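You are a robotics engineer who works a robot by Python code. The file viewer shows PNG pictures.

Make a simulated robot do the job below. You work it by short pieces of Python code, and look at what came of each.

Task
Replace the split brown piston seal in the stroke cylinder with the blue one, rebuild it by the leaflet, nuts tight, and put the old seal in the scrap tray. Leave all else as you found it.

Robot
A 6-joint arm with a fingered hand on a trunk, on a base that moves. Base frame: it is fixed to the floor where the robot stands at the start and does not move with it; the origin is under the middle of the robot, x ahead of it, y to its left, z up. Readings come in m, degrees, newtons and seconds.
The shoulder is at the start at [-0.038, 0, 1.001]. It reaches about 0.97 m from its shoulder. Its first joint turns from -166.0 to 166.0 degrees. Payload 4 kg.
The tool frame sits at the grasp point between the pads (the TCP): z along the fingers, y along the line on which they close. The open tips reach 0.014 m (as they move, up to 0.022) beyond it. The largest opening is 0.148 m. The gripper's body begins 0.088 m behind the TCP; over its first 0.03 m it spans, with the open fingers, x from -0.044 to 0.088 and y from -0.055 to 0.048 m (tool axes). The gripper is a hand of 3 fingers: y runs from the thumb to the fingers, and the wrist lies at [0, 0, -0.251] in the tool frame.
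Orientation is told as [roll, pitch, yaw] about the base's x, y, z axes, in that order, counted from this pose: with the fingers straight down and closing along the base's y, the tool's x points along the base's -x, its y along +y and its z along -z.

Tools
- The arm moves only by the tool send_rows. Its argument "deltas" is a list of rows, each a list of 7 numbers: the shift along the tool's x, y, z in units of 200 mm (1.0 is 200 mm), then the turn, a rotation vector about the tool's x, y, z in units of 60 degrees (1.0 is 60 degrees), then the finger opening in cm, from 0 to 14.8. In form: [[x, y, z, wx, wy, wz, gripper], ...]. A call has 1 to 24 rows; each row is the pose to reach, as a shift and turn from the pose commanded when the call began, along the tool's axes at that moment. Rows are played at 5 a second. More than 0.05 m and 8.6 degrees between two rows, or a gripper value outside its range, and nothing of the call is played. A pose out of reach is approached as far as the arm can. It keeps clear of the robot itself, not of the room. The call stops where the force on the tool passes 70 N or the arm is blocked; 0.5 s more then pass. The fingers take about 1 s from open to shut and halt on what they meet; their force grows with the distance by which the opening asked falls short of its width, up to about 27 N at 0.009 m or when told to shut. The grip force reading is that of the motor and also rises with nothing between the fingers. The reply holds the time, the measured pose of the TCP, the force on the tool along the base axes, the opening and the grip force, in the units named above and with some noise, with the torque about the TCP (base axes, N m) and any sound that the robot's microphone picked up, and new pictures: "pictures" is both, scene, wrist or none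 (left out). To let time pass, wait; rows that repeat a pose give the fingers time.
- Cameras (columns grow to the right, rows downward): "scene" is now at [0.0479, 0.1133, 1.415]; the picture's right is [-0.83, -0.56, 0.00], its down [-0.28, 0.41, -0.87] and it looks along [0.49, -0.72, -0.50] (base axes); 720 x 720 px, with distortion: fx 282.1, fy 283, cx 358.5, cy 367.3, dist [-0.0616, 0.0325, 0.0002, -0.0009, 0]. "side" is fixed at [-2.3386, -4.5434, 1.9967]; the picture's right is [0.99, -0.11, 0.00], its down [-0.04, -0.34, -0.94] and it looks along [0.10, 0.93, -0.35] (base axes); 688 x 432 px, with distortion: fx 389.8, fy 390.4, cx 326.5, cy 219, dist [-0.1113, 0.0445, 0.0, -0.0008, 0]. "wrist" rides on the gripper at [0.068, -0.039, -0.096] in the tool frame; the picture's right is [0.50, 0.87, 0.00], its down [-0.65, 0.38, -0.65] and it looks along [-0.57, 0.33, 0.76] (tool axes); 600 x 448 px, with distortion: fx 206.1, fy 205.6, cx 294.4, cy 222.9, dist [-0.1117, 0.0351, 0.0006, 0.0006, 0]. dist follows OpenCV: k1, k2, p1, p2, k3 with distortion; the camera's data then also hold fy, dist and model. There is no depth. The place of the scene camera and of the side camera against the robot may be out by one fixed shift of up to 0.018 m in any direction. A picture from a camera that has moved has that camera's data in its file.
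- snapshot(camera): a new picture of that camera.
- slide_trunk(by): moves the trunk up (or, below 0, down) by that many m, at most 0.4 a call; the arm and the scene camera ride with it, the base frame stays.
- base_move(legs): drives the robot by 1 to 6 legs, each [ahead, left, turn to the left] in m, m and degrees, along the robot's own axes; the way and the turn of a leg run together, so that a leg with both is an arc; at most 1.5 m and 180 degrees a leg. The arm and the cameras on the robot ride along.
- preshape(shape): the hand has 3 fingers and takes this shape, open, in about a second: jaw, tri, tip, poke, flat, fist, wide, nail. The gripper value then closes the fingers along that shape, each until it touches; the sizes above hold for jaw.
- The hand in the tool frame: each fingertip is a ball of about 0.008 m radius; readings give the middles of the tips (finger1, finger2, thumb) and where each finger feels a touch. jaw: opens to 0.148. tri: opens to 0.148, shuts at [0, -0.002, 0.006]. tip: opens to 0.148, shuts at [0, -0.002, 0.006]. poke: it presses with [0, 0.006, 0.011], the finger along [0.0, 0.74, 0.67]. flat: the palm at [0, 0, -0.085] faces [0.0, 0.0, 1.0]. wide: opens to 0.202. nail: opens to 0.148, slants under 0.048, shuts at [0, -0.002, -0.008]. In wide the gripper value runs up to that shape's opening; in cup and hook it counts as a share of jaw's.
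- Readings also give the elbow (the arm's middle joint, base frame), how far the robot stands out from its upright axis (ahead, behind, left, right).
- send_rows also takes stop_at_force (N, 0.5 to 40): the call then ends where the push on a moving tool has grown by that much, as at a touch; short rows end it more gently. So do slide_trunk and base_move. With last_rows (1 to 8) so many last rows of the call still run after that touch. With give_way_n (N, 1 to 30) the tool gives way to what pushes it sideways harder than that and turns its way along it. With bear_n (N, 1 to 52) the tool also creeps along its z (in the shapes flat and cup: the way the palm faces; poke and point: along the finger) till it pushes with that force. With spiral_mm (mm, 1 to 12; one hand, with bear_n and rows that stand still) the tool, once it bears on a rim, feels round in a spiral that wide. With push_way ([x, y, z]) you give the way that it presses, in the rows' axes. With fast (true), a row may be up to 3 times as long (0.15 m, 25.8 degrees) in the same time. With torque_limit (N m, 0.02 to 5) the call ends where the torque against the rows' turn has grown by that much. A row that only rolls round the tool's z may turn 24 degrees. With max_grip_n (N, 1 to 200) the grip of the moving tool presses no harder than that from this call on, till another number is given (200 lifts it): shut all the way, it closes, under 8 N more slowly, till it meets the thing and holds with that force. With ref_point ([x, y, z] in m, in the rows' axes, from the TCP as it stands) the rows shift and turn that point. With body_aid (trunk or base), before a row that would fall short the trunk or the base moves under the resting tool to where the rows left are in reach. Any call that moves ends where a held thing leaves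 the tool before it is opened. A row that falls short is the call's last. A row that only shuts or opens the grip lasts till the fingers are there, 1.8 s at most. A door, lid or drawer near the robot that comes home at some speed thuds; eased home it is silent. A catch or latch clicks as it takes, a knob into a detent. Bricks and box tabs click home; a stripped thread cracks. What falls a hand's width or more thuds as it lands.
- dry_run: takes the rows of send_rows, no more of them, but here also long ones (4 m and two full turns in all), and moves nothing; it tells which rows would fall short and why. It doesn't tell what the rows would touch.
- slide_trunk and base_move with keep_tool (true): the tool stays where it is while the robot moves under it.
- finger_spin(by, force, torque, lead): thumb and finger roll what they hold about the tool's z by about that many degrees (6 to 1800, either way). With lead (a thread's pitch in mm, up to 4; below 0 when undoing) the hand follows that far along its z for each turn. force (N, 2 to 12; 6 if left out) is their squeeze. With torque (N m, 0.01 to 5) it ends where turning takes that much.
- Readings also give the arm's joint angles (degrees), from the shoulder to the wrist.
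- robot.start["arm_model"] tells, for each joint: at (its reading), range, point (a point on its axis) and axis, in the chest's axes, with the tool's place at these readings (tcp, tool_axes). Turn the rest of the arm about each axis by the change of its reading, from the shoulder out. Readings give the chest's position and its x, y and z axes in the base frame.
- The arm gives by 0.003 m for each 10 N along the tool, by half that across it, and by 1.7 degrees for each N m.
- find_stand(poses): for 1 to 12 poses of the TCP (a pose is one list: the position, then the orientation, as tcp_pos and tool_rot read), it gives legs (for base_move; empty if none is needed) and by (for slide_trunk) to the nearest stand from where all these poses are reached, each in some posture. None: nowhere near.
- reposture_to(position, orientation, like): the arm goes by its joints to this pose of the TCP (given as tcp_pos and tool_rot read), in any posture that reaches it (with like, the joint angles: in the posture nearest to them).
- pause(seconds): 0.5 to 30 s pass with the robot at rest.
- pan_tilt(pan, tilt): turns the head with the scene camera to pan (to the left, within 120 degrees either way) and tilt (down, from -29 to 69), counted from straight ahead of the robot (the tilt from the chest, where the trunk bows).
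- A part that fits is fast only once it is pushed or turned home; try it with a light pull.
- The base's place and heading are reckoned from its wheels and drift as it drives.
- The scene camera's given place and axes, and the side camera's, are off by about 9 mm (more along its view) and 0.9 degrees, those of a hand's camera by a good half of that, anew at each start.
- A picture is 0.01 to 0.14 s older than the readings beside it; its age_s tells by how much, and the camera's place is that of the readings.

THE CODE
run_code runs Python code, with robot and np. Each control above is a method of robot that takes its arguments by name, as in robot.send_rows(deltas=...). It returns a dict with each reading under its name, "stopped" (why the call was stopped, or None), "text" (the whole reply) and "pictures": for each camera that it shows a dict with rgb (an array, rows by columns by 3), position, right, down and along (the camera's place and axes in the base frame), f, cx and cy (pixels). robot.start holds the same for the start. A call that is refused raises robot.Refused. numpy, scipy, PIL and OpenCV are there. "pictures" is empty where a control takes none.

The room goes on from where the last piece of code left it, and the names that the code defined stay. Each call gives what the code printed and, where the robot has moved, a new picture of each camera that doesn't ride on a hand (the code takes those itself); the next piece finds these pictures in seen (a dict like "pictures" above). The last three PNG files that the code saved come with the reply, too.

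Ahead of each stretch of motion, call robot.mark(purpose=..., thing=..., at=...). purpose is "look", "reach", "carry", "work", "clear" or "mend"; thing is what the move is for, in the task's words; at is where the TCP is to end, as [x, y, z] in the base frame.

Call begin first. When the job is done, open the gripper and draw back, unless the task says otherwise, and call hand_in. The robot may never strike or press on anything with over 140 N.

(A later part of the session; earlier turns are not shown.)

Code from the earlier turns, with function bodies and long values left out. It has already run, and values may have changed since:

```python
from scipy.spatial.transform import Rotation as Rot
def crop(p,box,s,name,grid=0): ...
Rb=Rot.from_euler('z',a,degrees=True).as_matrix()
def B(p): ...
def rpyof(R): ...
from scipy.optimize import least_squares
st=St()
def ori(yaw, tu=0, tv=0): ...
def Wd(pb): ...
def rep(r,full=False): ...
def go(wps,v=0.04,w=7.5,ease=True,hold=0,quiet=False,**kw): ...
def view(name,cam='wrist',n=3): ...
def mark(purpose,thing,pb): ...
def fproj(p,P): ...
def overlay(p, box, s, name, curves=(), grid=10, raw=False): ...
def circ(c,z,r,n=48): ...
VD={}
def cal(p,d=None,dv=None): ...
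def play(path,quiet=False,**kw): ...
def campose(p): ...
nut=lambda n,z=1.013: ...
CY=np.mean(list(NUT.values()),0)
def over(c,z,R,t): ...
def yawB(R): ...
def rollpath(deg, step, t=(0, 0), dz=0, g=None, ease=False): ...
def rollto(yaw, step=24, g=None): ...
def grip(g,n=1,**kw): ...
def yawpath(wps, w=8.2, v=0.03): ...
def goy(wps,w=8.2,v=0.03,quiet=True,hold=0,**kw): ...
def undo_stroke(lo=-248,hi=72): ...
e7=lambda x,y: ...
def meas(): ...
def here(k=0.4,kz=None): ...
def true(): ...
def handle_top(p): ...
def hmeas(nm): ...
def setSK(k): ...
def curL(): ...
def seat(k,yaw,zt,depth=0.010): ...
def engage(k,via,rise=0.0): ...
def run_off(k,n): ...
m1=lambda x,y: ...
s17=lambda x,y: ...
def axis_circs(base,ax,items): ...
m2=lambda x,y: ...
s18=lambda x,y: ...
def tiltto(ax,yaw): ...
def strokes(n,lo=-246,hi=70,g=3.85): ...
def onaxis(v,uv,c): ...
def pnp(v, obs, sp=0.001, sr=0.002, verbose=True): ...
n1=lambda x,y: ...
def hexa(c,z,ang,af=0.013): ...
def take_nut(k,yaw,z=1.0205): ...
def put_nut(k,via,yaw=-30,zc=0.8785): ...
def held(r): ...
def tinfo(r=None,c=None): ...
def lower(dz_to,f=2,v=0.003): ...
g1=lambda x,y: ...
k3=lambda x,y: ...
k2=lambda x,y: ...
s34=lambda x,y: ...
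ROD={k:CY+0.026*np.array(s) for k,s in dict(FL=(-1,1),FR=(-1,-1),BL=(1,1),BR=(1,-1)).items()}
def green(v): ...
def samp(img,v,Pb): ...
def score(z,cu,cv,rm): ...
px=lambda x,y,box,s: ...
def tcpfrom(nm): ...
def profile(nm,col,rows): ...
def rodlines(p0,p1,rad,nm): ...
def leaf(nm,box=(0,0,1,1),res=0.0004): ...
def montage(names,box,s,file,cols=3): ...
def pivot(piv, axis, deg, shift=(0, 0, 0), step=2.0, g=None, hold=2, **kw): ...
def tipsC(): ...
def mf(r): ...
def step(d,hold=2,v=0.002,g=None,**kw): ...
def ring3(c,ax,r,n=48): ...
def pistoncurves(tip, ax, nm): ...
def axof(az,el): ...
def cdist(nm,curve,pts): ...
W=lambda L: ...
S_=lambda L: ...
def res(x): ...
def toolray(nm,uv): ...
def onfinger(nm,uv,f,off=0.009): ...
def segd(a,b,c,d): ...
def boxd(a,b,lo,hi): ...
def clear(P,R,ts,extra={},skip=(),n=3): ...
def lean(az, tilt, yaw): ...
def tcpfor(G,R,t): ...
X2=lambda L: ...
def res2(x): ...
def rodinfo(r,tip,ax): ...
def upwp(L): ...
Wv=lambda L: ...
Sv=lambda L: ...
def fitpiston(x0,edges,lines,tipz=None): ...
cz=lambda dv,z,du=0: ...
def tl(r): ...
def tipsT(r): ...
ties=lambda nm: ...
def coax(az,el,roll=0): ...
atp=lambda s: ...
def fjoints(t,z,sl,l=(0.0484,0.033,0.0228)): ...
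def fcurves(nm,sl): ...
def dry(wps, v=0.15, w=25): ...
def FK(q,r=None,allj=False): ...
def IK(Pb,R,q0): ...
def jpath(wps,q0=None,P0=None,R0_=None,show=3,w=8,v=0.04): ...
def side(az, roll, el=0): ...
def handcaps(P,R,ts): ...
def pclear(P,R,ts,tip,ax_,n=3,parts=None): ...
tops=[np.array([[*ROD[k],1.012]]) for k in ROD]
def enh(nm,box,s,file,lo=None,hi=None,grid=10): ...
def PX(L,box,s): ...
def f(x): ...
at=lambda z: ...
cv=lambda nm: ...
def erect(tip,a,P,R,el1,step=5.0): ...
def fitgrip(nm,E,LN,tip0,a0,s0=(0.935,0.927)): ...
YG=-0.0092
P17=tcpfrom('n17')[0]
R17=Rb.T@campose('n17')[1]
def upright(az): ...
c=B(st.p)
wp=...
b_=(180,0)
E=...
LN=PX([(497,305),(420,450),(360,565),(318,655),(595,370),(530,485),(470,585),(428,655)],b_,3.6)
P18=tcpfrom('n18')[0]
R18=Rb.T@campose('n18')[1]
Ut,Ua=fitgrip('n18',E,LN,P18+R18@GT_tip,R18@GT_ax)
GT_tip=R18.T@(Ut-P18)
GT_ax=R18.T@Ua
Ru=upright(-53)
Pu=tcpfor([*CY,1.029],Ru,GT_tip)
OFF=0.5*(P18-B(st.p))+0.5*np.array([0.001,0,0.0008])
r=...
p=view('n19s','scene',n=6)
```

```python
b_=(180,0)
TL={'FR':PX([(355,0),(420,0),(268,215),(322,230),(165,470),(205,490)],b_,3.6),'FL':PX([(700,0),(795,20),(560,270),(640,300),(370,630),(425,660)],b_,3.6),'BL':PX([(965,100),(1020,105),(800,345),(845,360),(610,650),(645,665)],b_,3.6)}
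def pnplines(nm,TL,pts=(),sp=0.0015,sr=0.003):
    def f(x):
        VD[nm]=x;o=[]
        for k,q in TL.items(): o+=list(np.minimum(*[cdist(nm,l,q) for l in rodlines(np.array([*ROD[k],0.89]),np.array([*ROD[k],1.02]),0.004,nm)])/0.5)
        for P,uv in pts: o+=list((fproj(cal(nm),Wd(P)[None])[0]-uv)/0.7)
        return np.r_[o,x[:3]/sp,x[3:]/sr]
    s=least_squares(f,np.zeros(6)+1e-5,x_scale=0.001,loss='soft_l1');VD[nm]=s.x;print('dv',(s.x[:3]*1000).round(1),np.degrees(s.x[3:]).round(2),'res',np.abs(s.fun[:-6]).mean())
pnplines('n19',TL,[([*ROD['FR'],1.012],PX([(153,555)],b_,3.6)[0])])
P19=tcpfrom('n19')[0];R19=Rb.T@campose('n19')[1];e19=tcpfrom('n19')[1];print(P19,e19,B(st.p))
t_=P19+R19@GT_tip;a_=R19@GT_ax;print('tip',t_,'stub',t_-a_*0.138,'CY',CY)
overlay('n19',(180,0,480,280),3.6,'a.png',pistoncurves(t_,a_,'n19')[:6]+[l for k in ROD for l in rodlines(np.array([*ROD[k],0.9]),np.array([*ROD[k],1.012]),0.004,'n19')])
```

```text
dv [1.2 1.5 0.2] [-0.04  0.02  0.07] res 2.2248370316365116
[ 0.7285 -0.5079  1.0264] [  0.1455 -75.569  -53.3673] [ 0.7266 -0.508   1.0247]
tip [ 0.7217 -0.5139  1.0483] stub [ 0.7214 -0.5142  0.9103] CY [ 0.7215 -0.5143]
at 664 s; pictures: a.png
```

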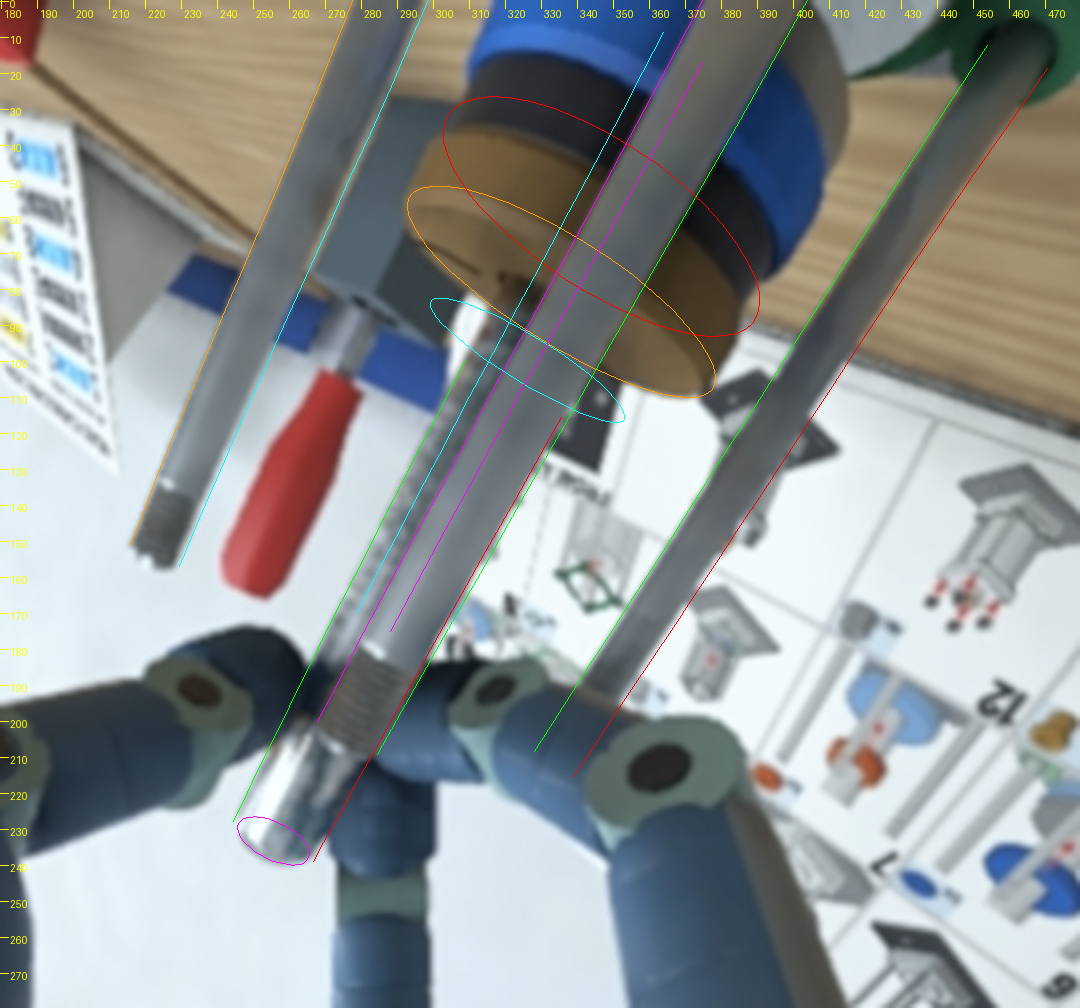

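```python
c=B(st.p)
r=go([(c+[0,0,-0.024],Ru,0)],v=0.002,ease=False,quiet=True,stop_at_force=3.5);rep(r,True);print('went',B(st.p)-c)
p=view('n20',n=8);crop(p,(180,0,480,280),3.6,'a.png',20)
```

```text
t 666.8 tcpB [ 0.728  -0.5078  1.0075] rotB [ -0.  -75.6 -53.4] F_B [ 0.5 -0.6 -3. ] T_B [ 0.04 -0.02  0.01] w 0.0173 ff 21.7 stop stopped in row 11: the force on the tool changed by as much as was asked; the commanded pose now lies on the row's line, as far along as the tool got
   | fingertips: [[0.0054, 0.0028, 0.0029], [-0.0049, 0.0034, 0.0035], [0.0003, -0.0222, 0.0069]]
   | touch: [[0.0055, -0.0004, 0.0038], [-0.0046, 0.0001, 0.0028], [-0.0004, -0.0167, 0.0045]]
   | joint angles: [-29.5, 29.1, 0.0, 127.2, -94.6, 77.8, 72.8]
   | joints allow a turn about the tool's z of: [100.0, -240.0]
   | stopped in row 11: the force on the tool changed by as much as was asked; the commanded pose now lies on the row's line, as far along as the tool got
went [ 0.      0.     -0.0172]
at 667 s; pictures: scene, side, a.png
```

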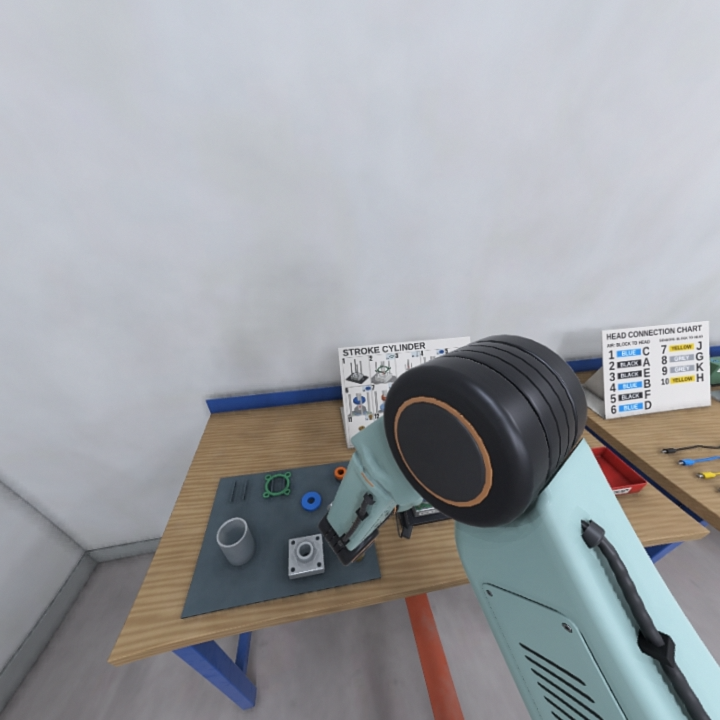

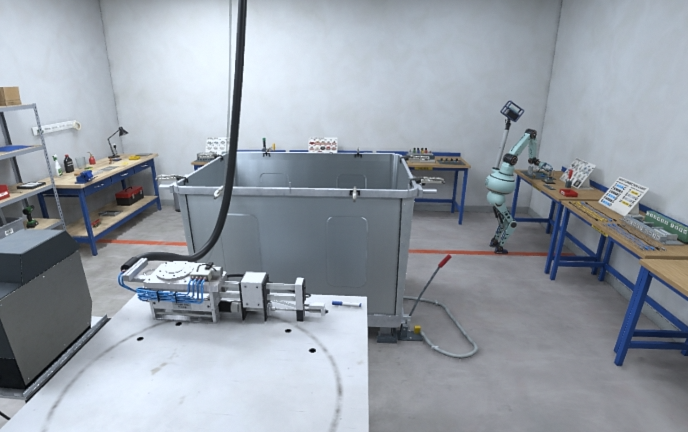

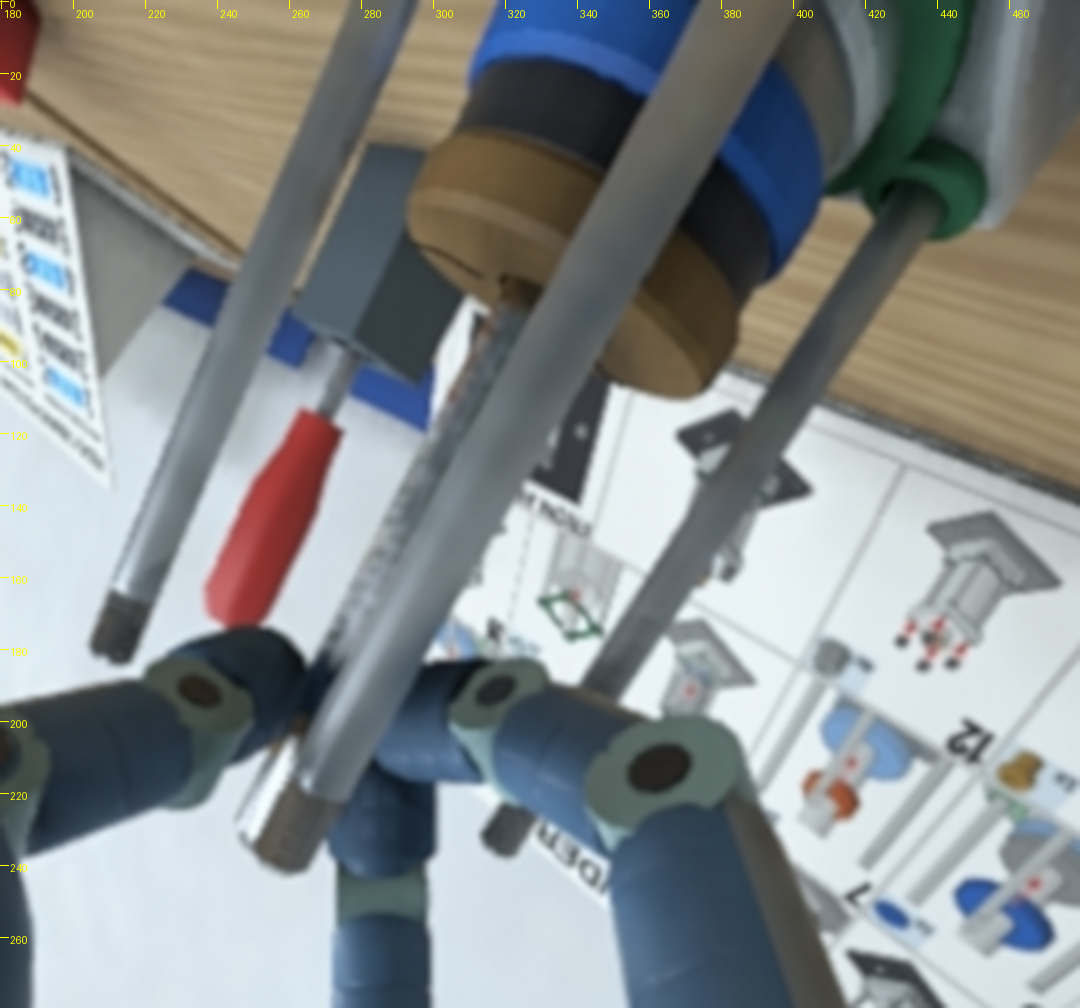

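```python
SHP='tip';PARTS3={'flange':(0.904,0.9105,0.023),'blue':(0.9105,0.920,0.0243),'dark':(0.920,0.927,0.023),'brown':(0.927,0.9365,0.0243),'rod':(0.9085,1.031,0.008)}
UT=np.array([*CY,1.031]);UA=np.array([0,0,1.])
for th in (20,24,28):
    R=lean(180,th,-90);tc=0.0335;P=tcpfor([*CY,0.9325],R,[0,0.5*tc,0.006])
    print(th,P.round(4))
    for t in (0.044,0.0335):
        print('   t',t,clear(P,R,(t,)*3,n=3),pclear(P,R,(t,)*3,UT,UA,n=4,parts=PARTS3))
    print('   way',[min(clear(P+[0,0,dz],R,(0.044,)*3,n=1)+pclear(P+[0,0,dz],R,(0.044,)*3,UT,UA,n=1,parts=PARTS3)) for dz in (0.02,0.05,0.08,0.11)])
R=lean(180,25,-90);P=tcpfor([*CY,0.9325],R,[0,0.5*tc,0.006])
jpath([(B(st.p)+[0,0,0.065],Ru),(P+[0,0,0.125],R),(P,R),(P+[0,0,0.13],ori(-90))]);
```

```text
20 [ 0.7037 -0.5144  0.9324]
   t 0.044 [(-0.0037, 'f1prox', 'FL'), (-0.0037, 'f2prox', 'FR'), (0.0093, 'palm', 'FL')] [(0.0006, 'palm', 'rod'), (0.0056, 'f1dist', 'brown'), (0.0056, 'f2dist', 'brown'), (0.0157, 'wrist', 'rod')]
   t 0.0335 [(-0.0048, 'f1prox', 'FL'), (-0.0048, 'f2prox', 'FR'), (0.0093, 'palm', 'FL')] [(-0.0038, 'f1dist', 'brown'), (-0.0038, 'f2dist', 'brown'), (0.0006, 'palm', 'rod'), (0.0144, 'thdist', 'blue')]
   way [(0.0095, 'f1prox', 'FL'), (0.0118, 'f1dist', 'BL'), (0.0124, 'f1dist', 'BL'), (0.0247, 'f1dist', 'rod')]
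24 [ 0.7038 -0.5144  0.9312]
   t 0.044 [(-0.0032, 'f1prox', 'FL'), (-0.0032, 'f2prox', 'FR'), (0.0104, 'palm', 'FL')] [(0.0056, 'f1dist', 'brown'), (0.0056, 'f2dist', 'brown'), (0.0068, 'palm', 'rod'), (0.0218, 'wrist', 'rod')]
   t 0.0335 [(-0.0042, 'f1prox', 'FL'), (-0.0042, 'f2prox', 'FR'), (0.0104, 'palm', 'FL')] [(-0.0038, 'f1dist', 'brown'), (-0.0038, 'f2dist', 'brown'), (0.0068, 'palm', 'rod'), (0.0131, 'thdist', 'blue')]
   way [(0.0074, 'f1prox', 'FL'), (0.0119, 'f1dist', 'BL'), (0.0126, 'f1dist', 'BL'), (0.0248, 'f1dist', 'rod')]
28 [ 0.7039 -0.5144  0.9299]
   t 0.044 [(-0.0005, 'f1prox', 'FL'), (-0.0005, 'f2prox', 'FR'), (0.0111, 'palm', 'FL')] [(0.0056, 'f1dist', 'brown'), (0.0056, 'f2dist', 'brown'), (0.0134, 'palm', 'rod'), (0.0216, 'thdist', 'blue')]
   t 0.0335 [(-0.0016, 'f1prox', 'FL'), (-0.0016, 'f2prox', 'FR'), (0.007, 'thdist', 'block')] [(-0.0038, 'f1dist', 'brown'), (-0.0038, 'f2dist', 'brown'), (0.0116, 'thdist', 'blue'), (0.0134, 'palm', 'rod')]
   way [(0.0062, 'f1prox', 'FL'), (0.0121, 'f1dist', 'BL'), (0.0128, 'f1dist', 'BL'), (0.0249, 'f1dist', 'rod')]
[ 0.727 -0.508  1.072] n 2 q [-30.  19.   0. 128. -92.  77.  64.] step 5 over 0 err 0.0 elbow [ 0.43 -0.42  1.43] wrist [ 0.58 -0.31  1.14]
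[ 0.704 -0.514  1.056] n 10 q [  2.  -4.   0. 127.   3.  24.  -5.] step 23 over 0 err 0.0 elbow [ 0.31 -0.5   1.48] wrist [ 0.6  -0.51  1.28]
[ 0.704 -0.514  0.931] n 4 q [  2.  12.   0. 134.  44.   2. -45.] step 34 over 0 err 0.0 elbow [ 0.41 -0.51  1.45] wrist [ 0.6  -0.51  1.16]
[ 0.704 -0.514  1.061] n 4 q [  1.   8.   0. 105.   0.  58.  -2.] step 41 over 0 err 0.0 elbow [ 0.39 -0.5   1.46] wrist [ 0.7  -0.51  1.31]
at 667 s; pictures: none, as the robot has not moved
```

```python
for th in (30,33,36,39):
  for oy in (0.0167,0.020):
    R=lean(-90,th,0);tc=0.0335;P=tcpfor([*CY,0.9328],R,[0,oy,0.006])
    print(th,oy,P.round(4),clear(P,R,(0.0335,)*3,n=4),'\n      open',clear(P,R,(0.043,)*3,n=3))
R=lean(-90,33,0);P=tcpfor([*CY,0.9328],R,[0,0.0167,0.006])
jpath([(B(st.p)+[0,0,0.065],Ru),(P+[0,0,0.14],lean(150,25,-25)),(P+[0,0,0.125],R),(P,R),(P+[0,0,0.13],ori(0))]);
```

```text
30 0.0167 [ 0.7215 -0.5318  0.9296] [(-0.0003, 'f1prox', 'FR'), (-0.0003, 'f2prox', 'BR'), (0.0055, 'thdist', 'block'), (0.0118, 'palm', 'BR')] 
      open [(0.0009, 'f1prox', 'FR'), (0.0009, 'f2prox', 'BR'), (0.0097, 'thdist', 'block')]
30 0.02 [ 0.7215 -0.5347  0.928 ] [(0.0012, 'f1prox', 'FR'), (0.0012, 'f2prox', 'BR'), (0.0064, 'thdist', 'block'), (0.0121, 'palm', 'BR')] 
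      open [(0.0026, 'f1prox', 'FR'), (0.0026, 'f2prox', 'BR'), (0.012, 'thdist', 'block')]
33 0.0167 [ 0.7215 -0.5316  0.9287] [(0.0015, 'f1prox', 'FR'), (0.0015, 'f2prox', 'BR'), (0.0029, 'thdist', 'block'), (0.0131, 'palm', 'BR')] 
      open [(0.003, 'f1prox', 'FR'), (0.003, 'f2prox', 'BR'), (0.0074, 'thdist', 'block')]
33 0.02 [ 0.7215 -0.5344  0.9269] [(0.0029, 'f1prox', 'FR'), (0.0029, 'f2prox', 'BR'), (0.0038, 'thdist', 'block'), (0.0139, 'palm', 'BR')] 
      open [(0.0046, 'f1prox', 'FR'), (0.0046, 'f2prox', 'BR'), (0.0099, 'thdist', 'block')]
36 0.0167 [ 0.7215 -0.5314  0.9278] [(0.0003, 'thdist', 'block'), (0.0031, 'f1prox', 'FR'), (0.0031, 'f2prox', 'BR'), (0.0136, 'f1dist', 'FL')] 
      open [(0.005, 'f1prox', 'FR'), (0.005, 'f2prox', 'BR'), (0.0053, 'thdist', 'block')]
36 0.02 [ 0.7215 -0.5341  0.9259] [(0.0013, 'thdist', 'block'), (0.0044, 'f1prox', 'FR'), (0.0044, 'f2prox', 'BR'), (0.0163, 'f1dist', 'FL')] 
      open [(0.0065, 'f1prox', 'FR'), (0.0065, 'f2prox', 'BR'), (0.008, 'thdist', 'block')]
39 0.0167 [ 0.7215 -0.5311  0.927 ] [(-0.0023, 'thdist', 'block'), (0.0045, 'f1prox', 'FR'), (0.0045, 'f2prox', 'BR'), (0.0136, 'f1dist', 'FL')] 
      open [(0.0034, 'thdist', 'block'), (0.0068, 'f1prox', 'FR'), (0.0068, 'f2prox', 'BR')]
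39 0.02 [ 0.7215 -0.5337  0.9249] [(-0.0011, 'thdist', 'block'), (0.0057, 'f1prox', 'FR'), (0.0057, 'f2prox', 'BR'), (0.0162, 'f1dist', 'FL')] 
      open [(0.006, 'thdist', 'block'), (0.0082, 'f1prox', 'FR'), (0.0082, 'f2prox', 'BR')]
[ 0.727 -0.508  1.072] n 2 q [-30.  19.   0. 128. -92.  77.  64.] step 5 over 0 err 0.0 elbow [ 0.43 -0.42  1.43] wrist [ 0.58 -0.31  1.14]
[ 0.722 -0.532  1.069] n 8 q [ -4.  -0.   0. 120. -26.  33. -42.] step 21 over 0 err 0.0 elbow [ 0.34 -0.5   1.48] wrist [ 0.63 -0.48  1.3 ]
[ 0.722 -0.532  1.054] n 7 q [  20.   18.    0.   99.   36.   72. -127.] step 21 over 0 err 0.0 elbow [ 0.44 -0.56  1.43] wrist [ 0.72 -0.67  1.26]
[ 0.722 -0.532  0.929] n 4 q [  19.   30.    0.  104.   40.   58. -138.] step 4 over 0 err 0.0 elbow [ 0.49 -0.58  1.39] wrist [ 0.72 -0.67  1.14]
[ 0.722 -0.532  1.059] n 5 q [  3.  11.   0. 101.   1.  59. -94.] step 9 over 0 err 0.0 elbow [ 0.41 -0.51  1.45] wrist [ 0.72 -0.53  1.31]
at 667 s; pictures: none, as the robot has not moved
```

```python
c=B(st.p)
mark('clear','piston',c+[0,0,0.07])
r=play([(st.p,Ru,g) for g in (2.0,2.6,3.1,3.1)],quiet=True);print(r['fingertips'],r.get('touch'),B(np.array(r['wrist_force'])))
r=go([(c+[0,0,0.035],Ru,3.1),(c+[0,0,0.068],Ru,3.1),([0.724,-0.518,1.095],lean(110,40,-28),4.5)],v=0.014,w=8,quiet=True);rep(r)
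Rb2=lean(-90,33,0);Pb2=tcpfor([*CY,0.9328],Rb2,[0,0.018,0.006]);OFF=np.array([0.0012,0,0.0008])
mark('reach','split brown piston seal',Pb2-OFF)
r=robot.preshape(shape='tip');st.r=r;st.g=14.8
r=go([([0.722,-0.525,1.09],ori(-8),9.0),(Pb2-OFF+[0,0,0.122],Rb2,7.3)],v=0.02,w=8,quiet=True,hold=1);rep(r,True);st.yaw=0
p=view('n21',n=8);crop(p,(150,20,450,300),3.6,'a.png',20)
p=view('n21s','scene',n=6);crop(p,(370,410,490,530),9,'b.png',10)
```

```text
[[0.0194, 0.0105, 0.0063], [-0.0201, 0.0123, 0.0062], [-0.0001, -0.0243, 0.0063]] [[0.0262, 0.0225, 0.0], None, [0.0012, -0.017, 0.0037]] [-1.1795 -0.2211 -0.2   ]
t 671.6 tcpB [ 0.7248 -0.5181  1.0949] rotB [-29.2 -28.4 -20.7] F_B [-0.2  0.4  0.1] T_B [ 0.01 -0.03  0.02] w 0.0444 ff 0.1 stop None
   | joints allow a turn about the tool's z of: [190.0, -150.0]
t 675.4 tcpB [ 0.7215 -0.5327  1.0499] rotB [33.2  0.  -0.3] F_B [-0.2 -0.4  0.9] T_B [ 0.02 -0.02  0.01] w 0.0718 ff 0.1 stop None
   | fingertips: [[0.0383, 0.0218, 0.0058], [-0.0383, 0.0214, 0.0065], [0.0, -0.0438, 0.0065]]
   | joint angles: [20.1, 18.7, 0.0, 99.2, 36.0, 71.4, -127.4]
   | joints allow a turn about the tool's z of: [300.0, -40.0]
at 675 s; pictures: scene, side, a.png, b.png
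```

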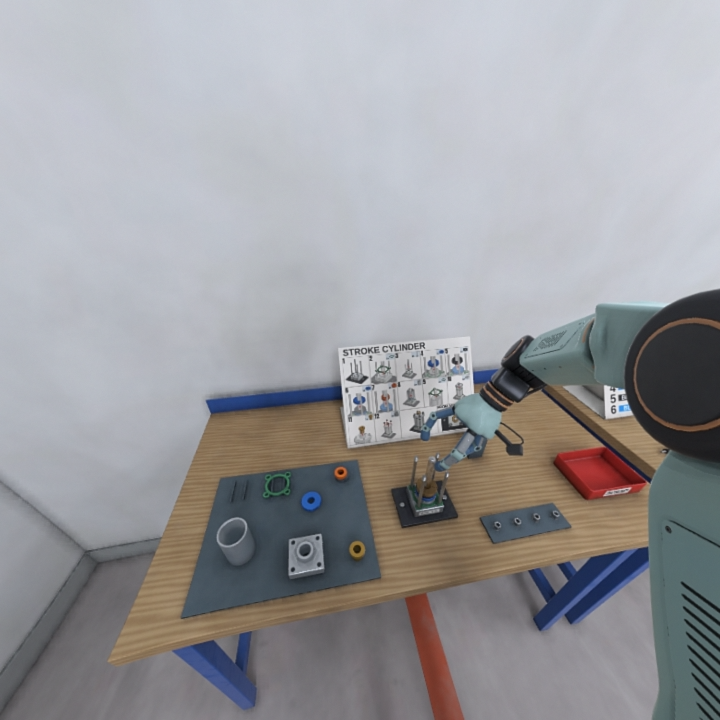

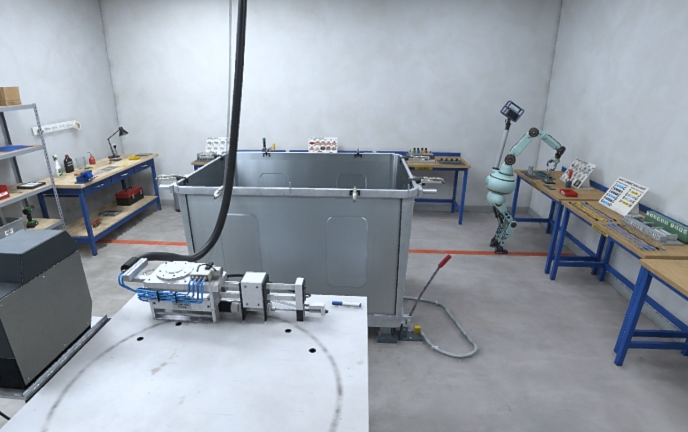

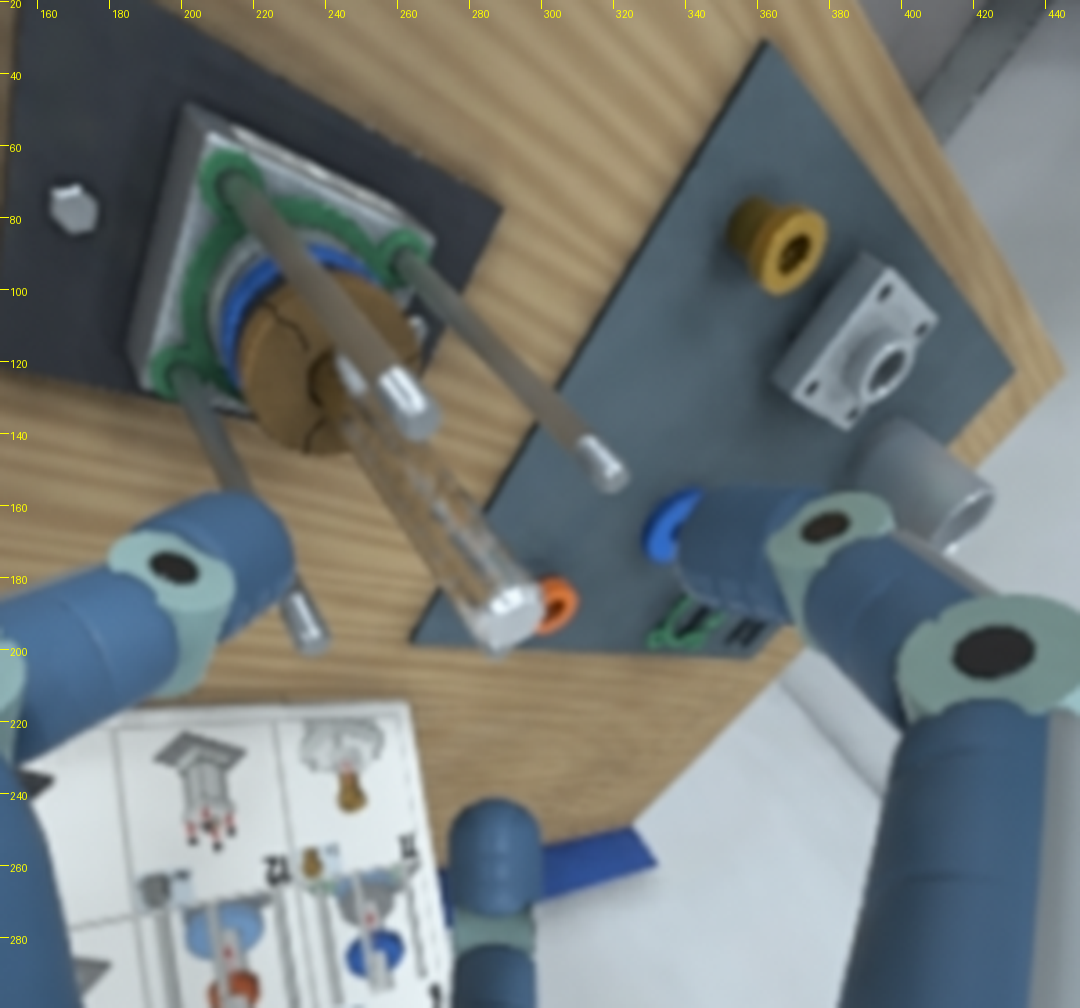

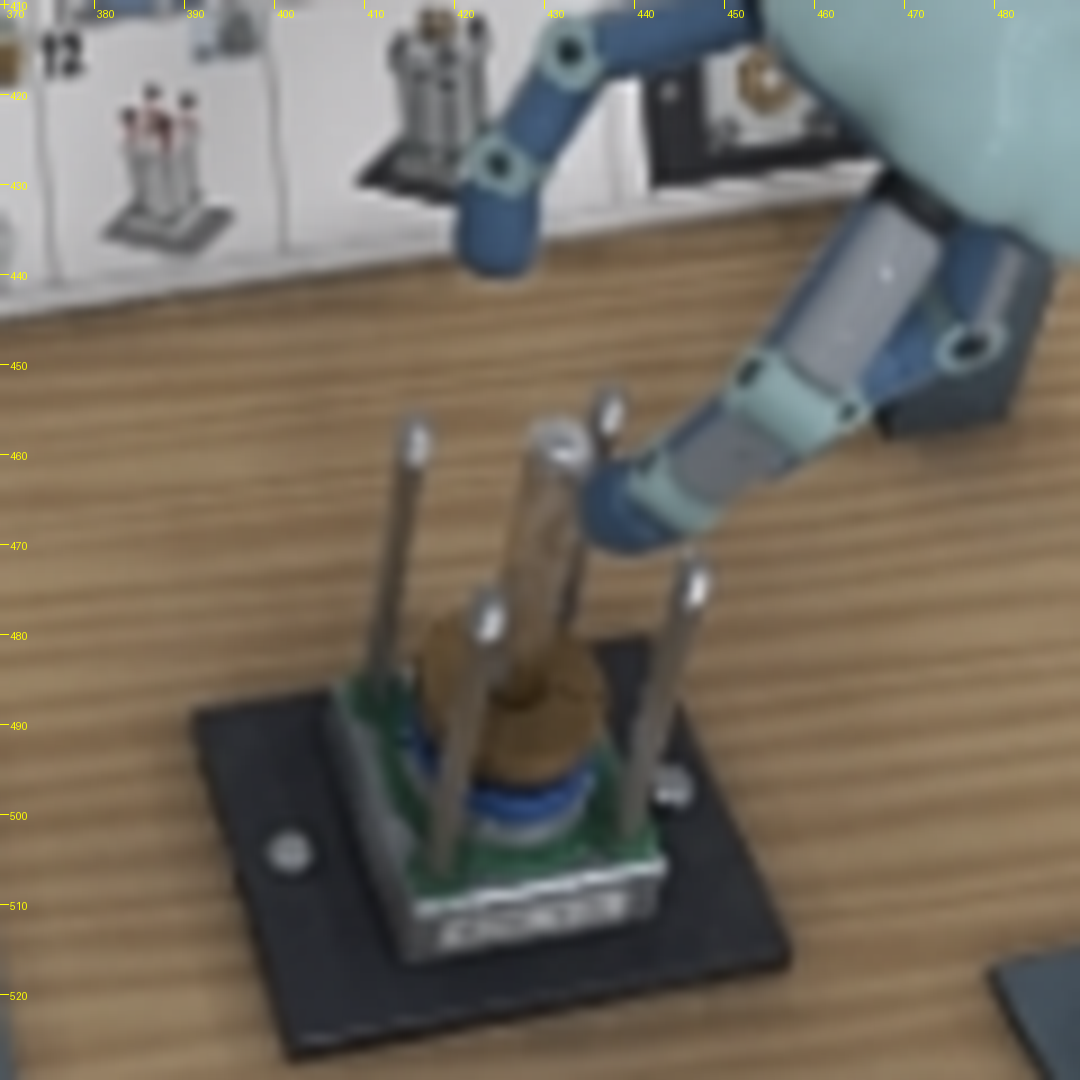

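```python
b_=(150,20)
q=PX([(420,423),(613,478),(313,641),(74,209),(504,207),(766,41)],b_,3.6)
pnp('n21',[([*ROD['FR'],1.012],q[0]),([*ROD['FL'],1.012],q[1]),([*ROD['BR'],1.012],q[2]),('boltR',q[3]),('plFL',q[4]),('matFR',q[5])]);P21,e21=tcpfrom('n21');print(P21,e21,B(st.p),P21-B(st.p))
overlay('n21',(190,50,330,210),7,'a.png',[circ(CY,0.9353,0.0243),circ(CY,1.031,0.007),circ(CY,0.9283,0.0243)]+rodlines(np.array([*CY,0.94]),np.array([*CY,1.03]),0.008,'n21')+tops)
```

```text
n21 dv [-0.5  0.2 -0.3] [ 0.04  0.09 -0.03] res [[-0.2, -0.3], [-0.2, 0.1], [0.3, 0.3], [0.1, 0.2], [-0.4, -0.1], [0.5, -0.1]]
[ 0.7223 -0.5323  1.0501] [33.2095  0.0028 -0.1458] [ 0.7203 -0.5327  1.0492] [0.002  0.0004 0.0009]
at 675 s; pictures: a.png
```

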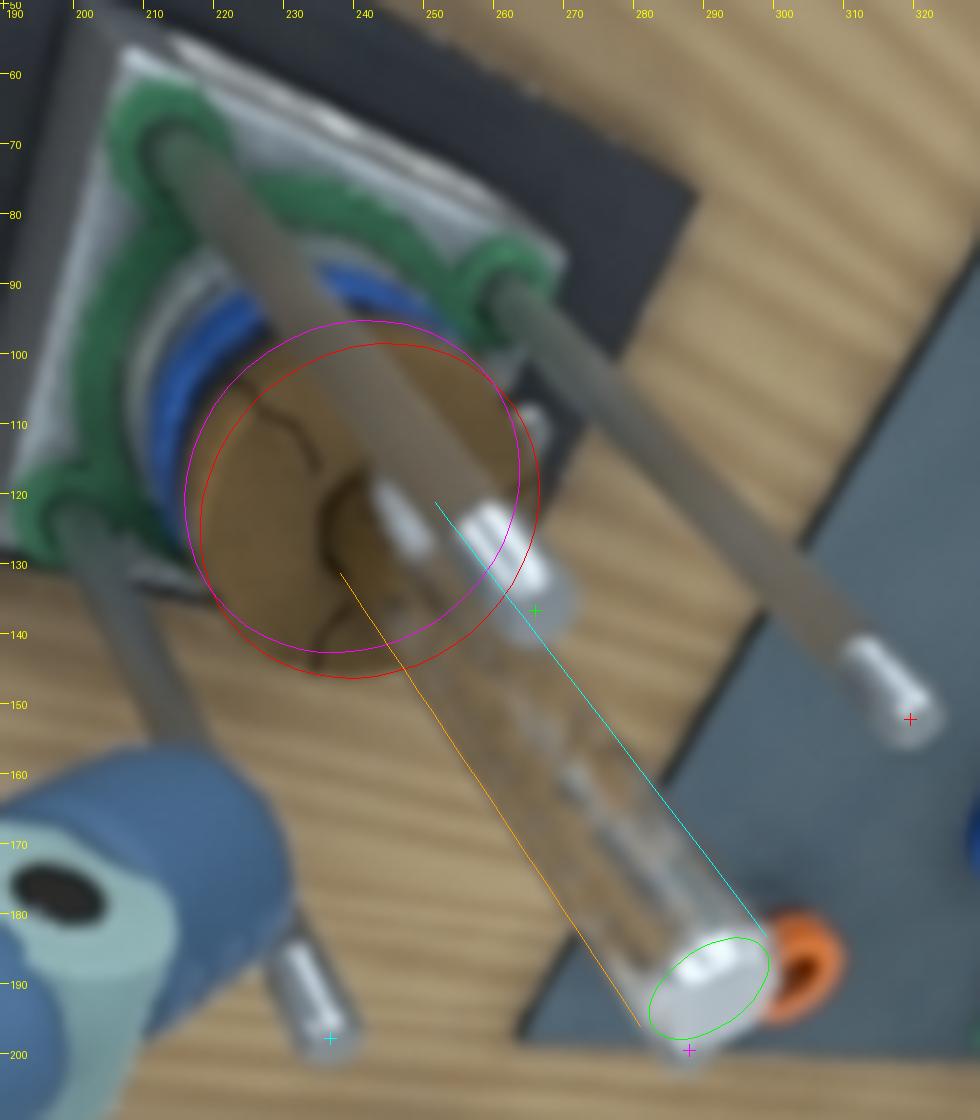

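```python
OFF=np.array([0.0019,0.0003,0.0009])
r=go([(Pb2-OFF+[0,0,0.035],Rb2,7.2)],v=0.018,quiet=True);rep(r)
r=go([(Pb2-OFF,Rb2,7.0)],v=0.006,quiet=True,stop_at_force=3,hold=1);rep(r,True);tinfo(r)
if not r['stopped']:
    r=grip(4.6,3,max_grip_n=4);rep(r,True);tinfo(r)
p=view('n22',n=8);crop(p,(190,110,430,310),4.5,'a.png',20)
```

```text
t 676.9 tcpB [ 0.7213 -0.5319  0.9627] rotB [33.2  0.  -0.3] F_B [ 0.7  0.3 -0.9] T_B [0.01 0.   0.02] w 0.0718 ff 0.1 stop None
   | joints allow a turn about the tool's z of: [300.0, -30.0]
t 678.8 tcpB [ 0.7199 -0.5309  0.9261] rotB [33.2  0.  -0.3] F_B [-0.   0.2  0. ] T_B [ 0.    0.   -0.01] w 0.0705 ff 0.1 stop None
   | fingertips: [[0.0383, 0.0218, 0.0058], [-0.0383, 0.0214, 0.0065], [0.0, -0.0438, 0.0065]]
   | joint angles: [19.4, 29.9, 0.0, 104.0, 40.8, 58.5, -137.8]
   | joints allow a turn about the tool's z of: [310.0, -30.0]
   tip r 0.0390 az  173 z 0.9340
   tip r 0.0382 az    7 z 0.9332
   tip r 0.0500 az  -91 z 0.8975
t 684.4 tcpB [ 0.7198 -0.5307  0.9264] rotB [33.2  0.  -0.3] F_B [0.1 1.5 0.9] T_B [0.01 0.02 0.01] w 0.0521 ff 4.0 stop None
   | mean force: [0.22, 1.34, 0.85]
   | fingertips: [[0.031, 0.017, 0.0062], [-0.03, 0.0158, 0.0061], [0.0004, -0.0306, 0.0053]]
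   | touch: [[0.0239, 0.0169, 0.0055], [-0.0245, 0.0153, 0.0049], -]
   | joint angles: [19.4, 29.8, 0.0, 104.0, 40.8, 58.5, -137.8]
   | joints allow a turn about the tool's z of: [310.0, -30.0]
   tip r 0.0316 az  178 z 0.9313 | touch r 0.0244 az  179 z 0.9319
   tip r 0.0294 az   -1 z 0.9307 | touch r 0.0240 az   -3 z 0.9315
   tip r 0.0394 az  -92 z 0.9060
at 684 s; pictures: scene, side, a.png
```

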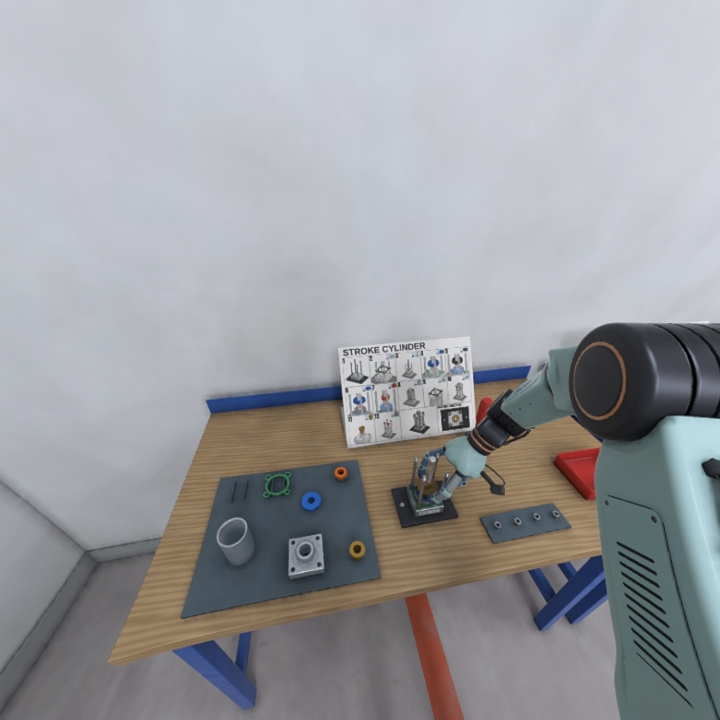

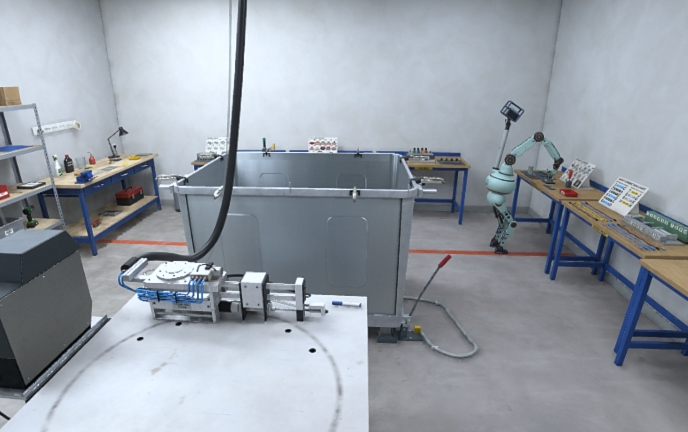

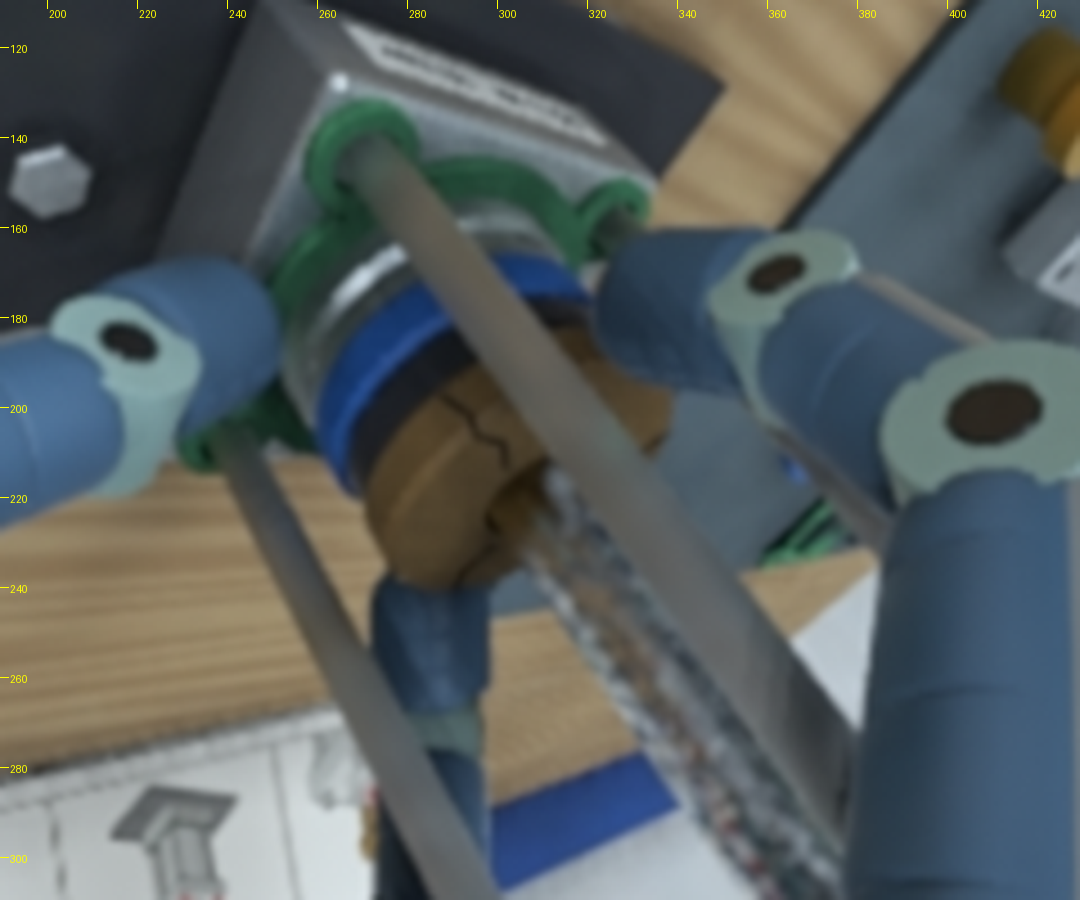

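```python
OLD=np.array([0.725,-0.335])
mark('carry','split brown piston seal',[OLD[0],OLD[1]-0.017,0.88])
r=step([0,0,0.015],hold=1,v=0.003);tinfo(r)
p=view('n23',n=6);crop(p,(190,110,430,310),4.5,'a.png',20)
```

```text
d [ 0.  0. 15.] tcp [ 0.7204 -0.5302  0.9434] F [0.2 0.9 0.2] mean [0.25 0.86 0.2 ] T [0.03 0.03 0.01] ff 3.5 [] 
   tip r 0.0310 az  177 z 0.9483 | touch r 0.0240 az  175 z 0.9493
   tip r 0.0301 az    0 z 0.9477 | touch r 0.0241 az   -3 z 0.9481
   tip r 0.0389 az  -91 z 0.9230
at 686 s; pictures: scene, side, a.png
```

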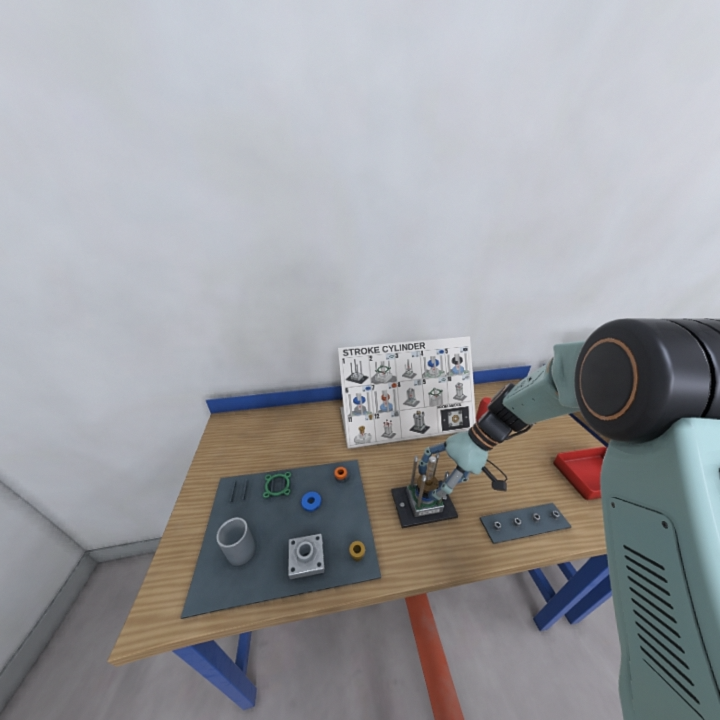

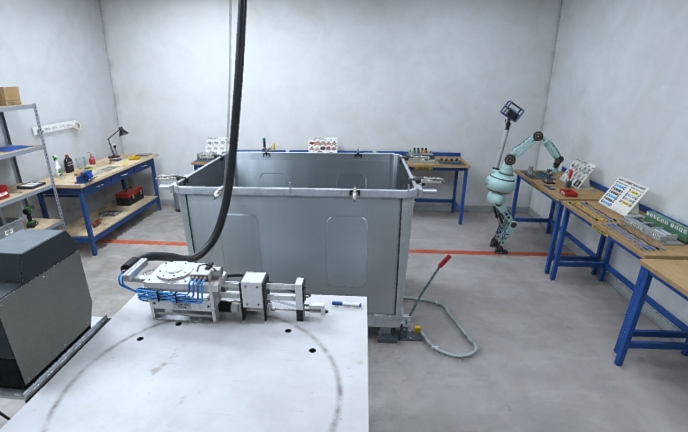

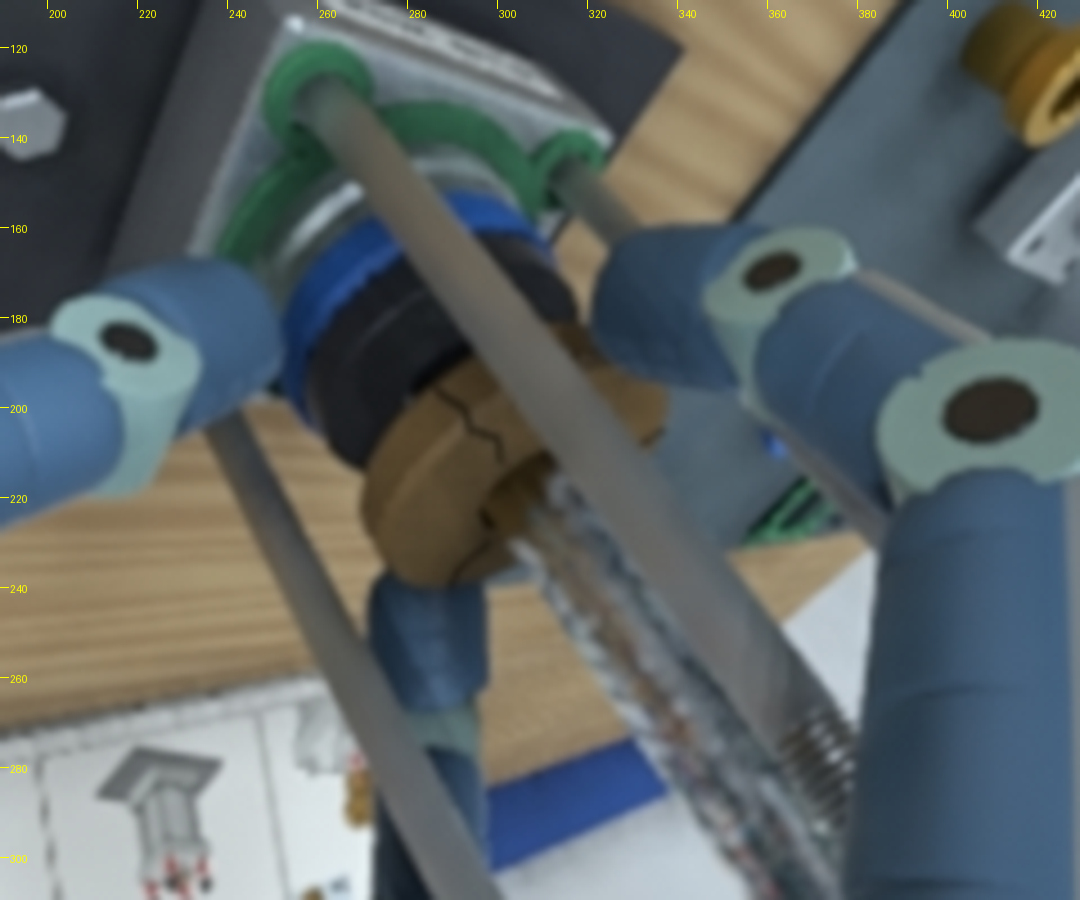

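```python
c=B(st.p);SP=np.array([0,0.0165,0.0055])
r=go([(c+[0,0,0.10],Rb2,4.6)],v=0.012,quiet=True);rep(r)
if not r['stopped']:
    Po=tcpfor([*OLD,0.8735],ori(0),SP)-OFF
    r=go([(c+[0,0.002,0.128],Rb2,4.6),([0.723,-0.47,1.085],lean(-90,15,0),4.6),([0.724,-0.385,1.03],ori(0),4.6),(Po+[0,0,0.03],ori(0),4.6)],v=0.025,w=6,quiet=True);rep(r)
    p=view('n24',n=8);crop(p,(150,60,450,330),3.6,'a.png',20)
    r=go([(Po,ori(0),4.6)],v=0.004,quiet=True,stop_at_force=3);rep(r,True)
    p=view('n25',n=8);crop(p,(150,60,450,330),3.6,'b.png',20)
```

```text
t 688.0 tcpB [ 0.7202 -0.5303  1.0424] rotB [33.1  0.  -0.3] F_B [-0.9 -0.4 -0.1] T_B [-0.01  0.01  0.  ] w 0.0514 ff 4.3 stop None
   | touch: [[0.0246, 0.0161, 0.0067], [-0.0242, 0.0144, 0.005], -]
   | joints allow a turn about the tool's z of: [300.0, -40.0]
t 691.4 tcpB [ 0.7239 -0.3501  0.9074] rotB [ 0.1  0.1 -0.4] F_B [ 0.2 -0.7  0.1] T_B [-0.02  0.02  0.01] w 0.0513 ff 3.9 stop None
   | touch: [[0.0242, 0.0158, 0.0063], [-0.0242, 0.0134, 0.0049], -]
   | joints allow a turn about the tool's z of: [240.0, -100.0]
t 693.9 tcpB [ 0.7241 -0.3502  0.8794] rotB [ 0.2  0.  -0.4] F_B [-0.9  0.8  0.5] T_B [ 0.03  0.04 -0.02] w 0.046 ff 4.1 stop stopped in row 9: the force on the tool changed by as much as was asked; the commanded pose now lies on the row's line, as far along as the tool got
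   | fingertips: [[0.0276, 0.0139, 0.0044], [-0.0274, 0.0136, 0.0045], [0.0003, -0.0283, 0.0051]]
   | touch: [[0.0236, 0.0142, 0.0078], [-0.024, 0.0131, 0.0052], -]
   | joint angles: [-18.1, 30.3, 0.0, 104.3, -4.0, 37.5, -69.0]
   | joints allow a turn about the tool's z of: [240.0, -100.0]
   | stopped in row 9: the force on the tool changed by as much as was asked; the commanded pose now lies on the row's line, as far along as the tool got
at 694 s; pictures: scene, side, a.png, b.png
```

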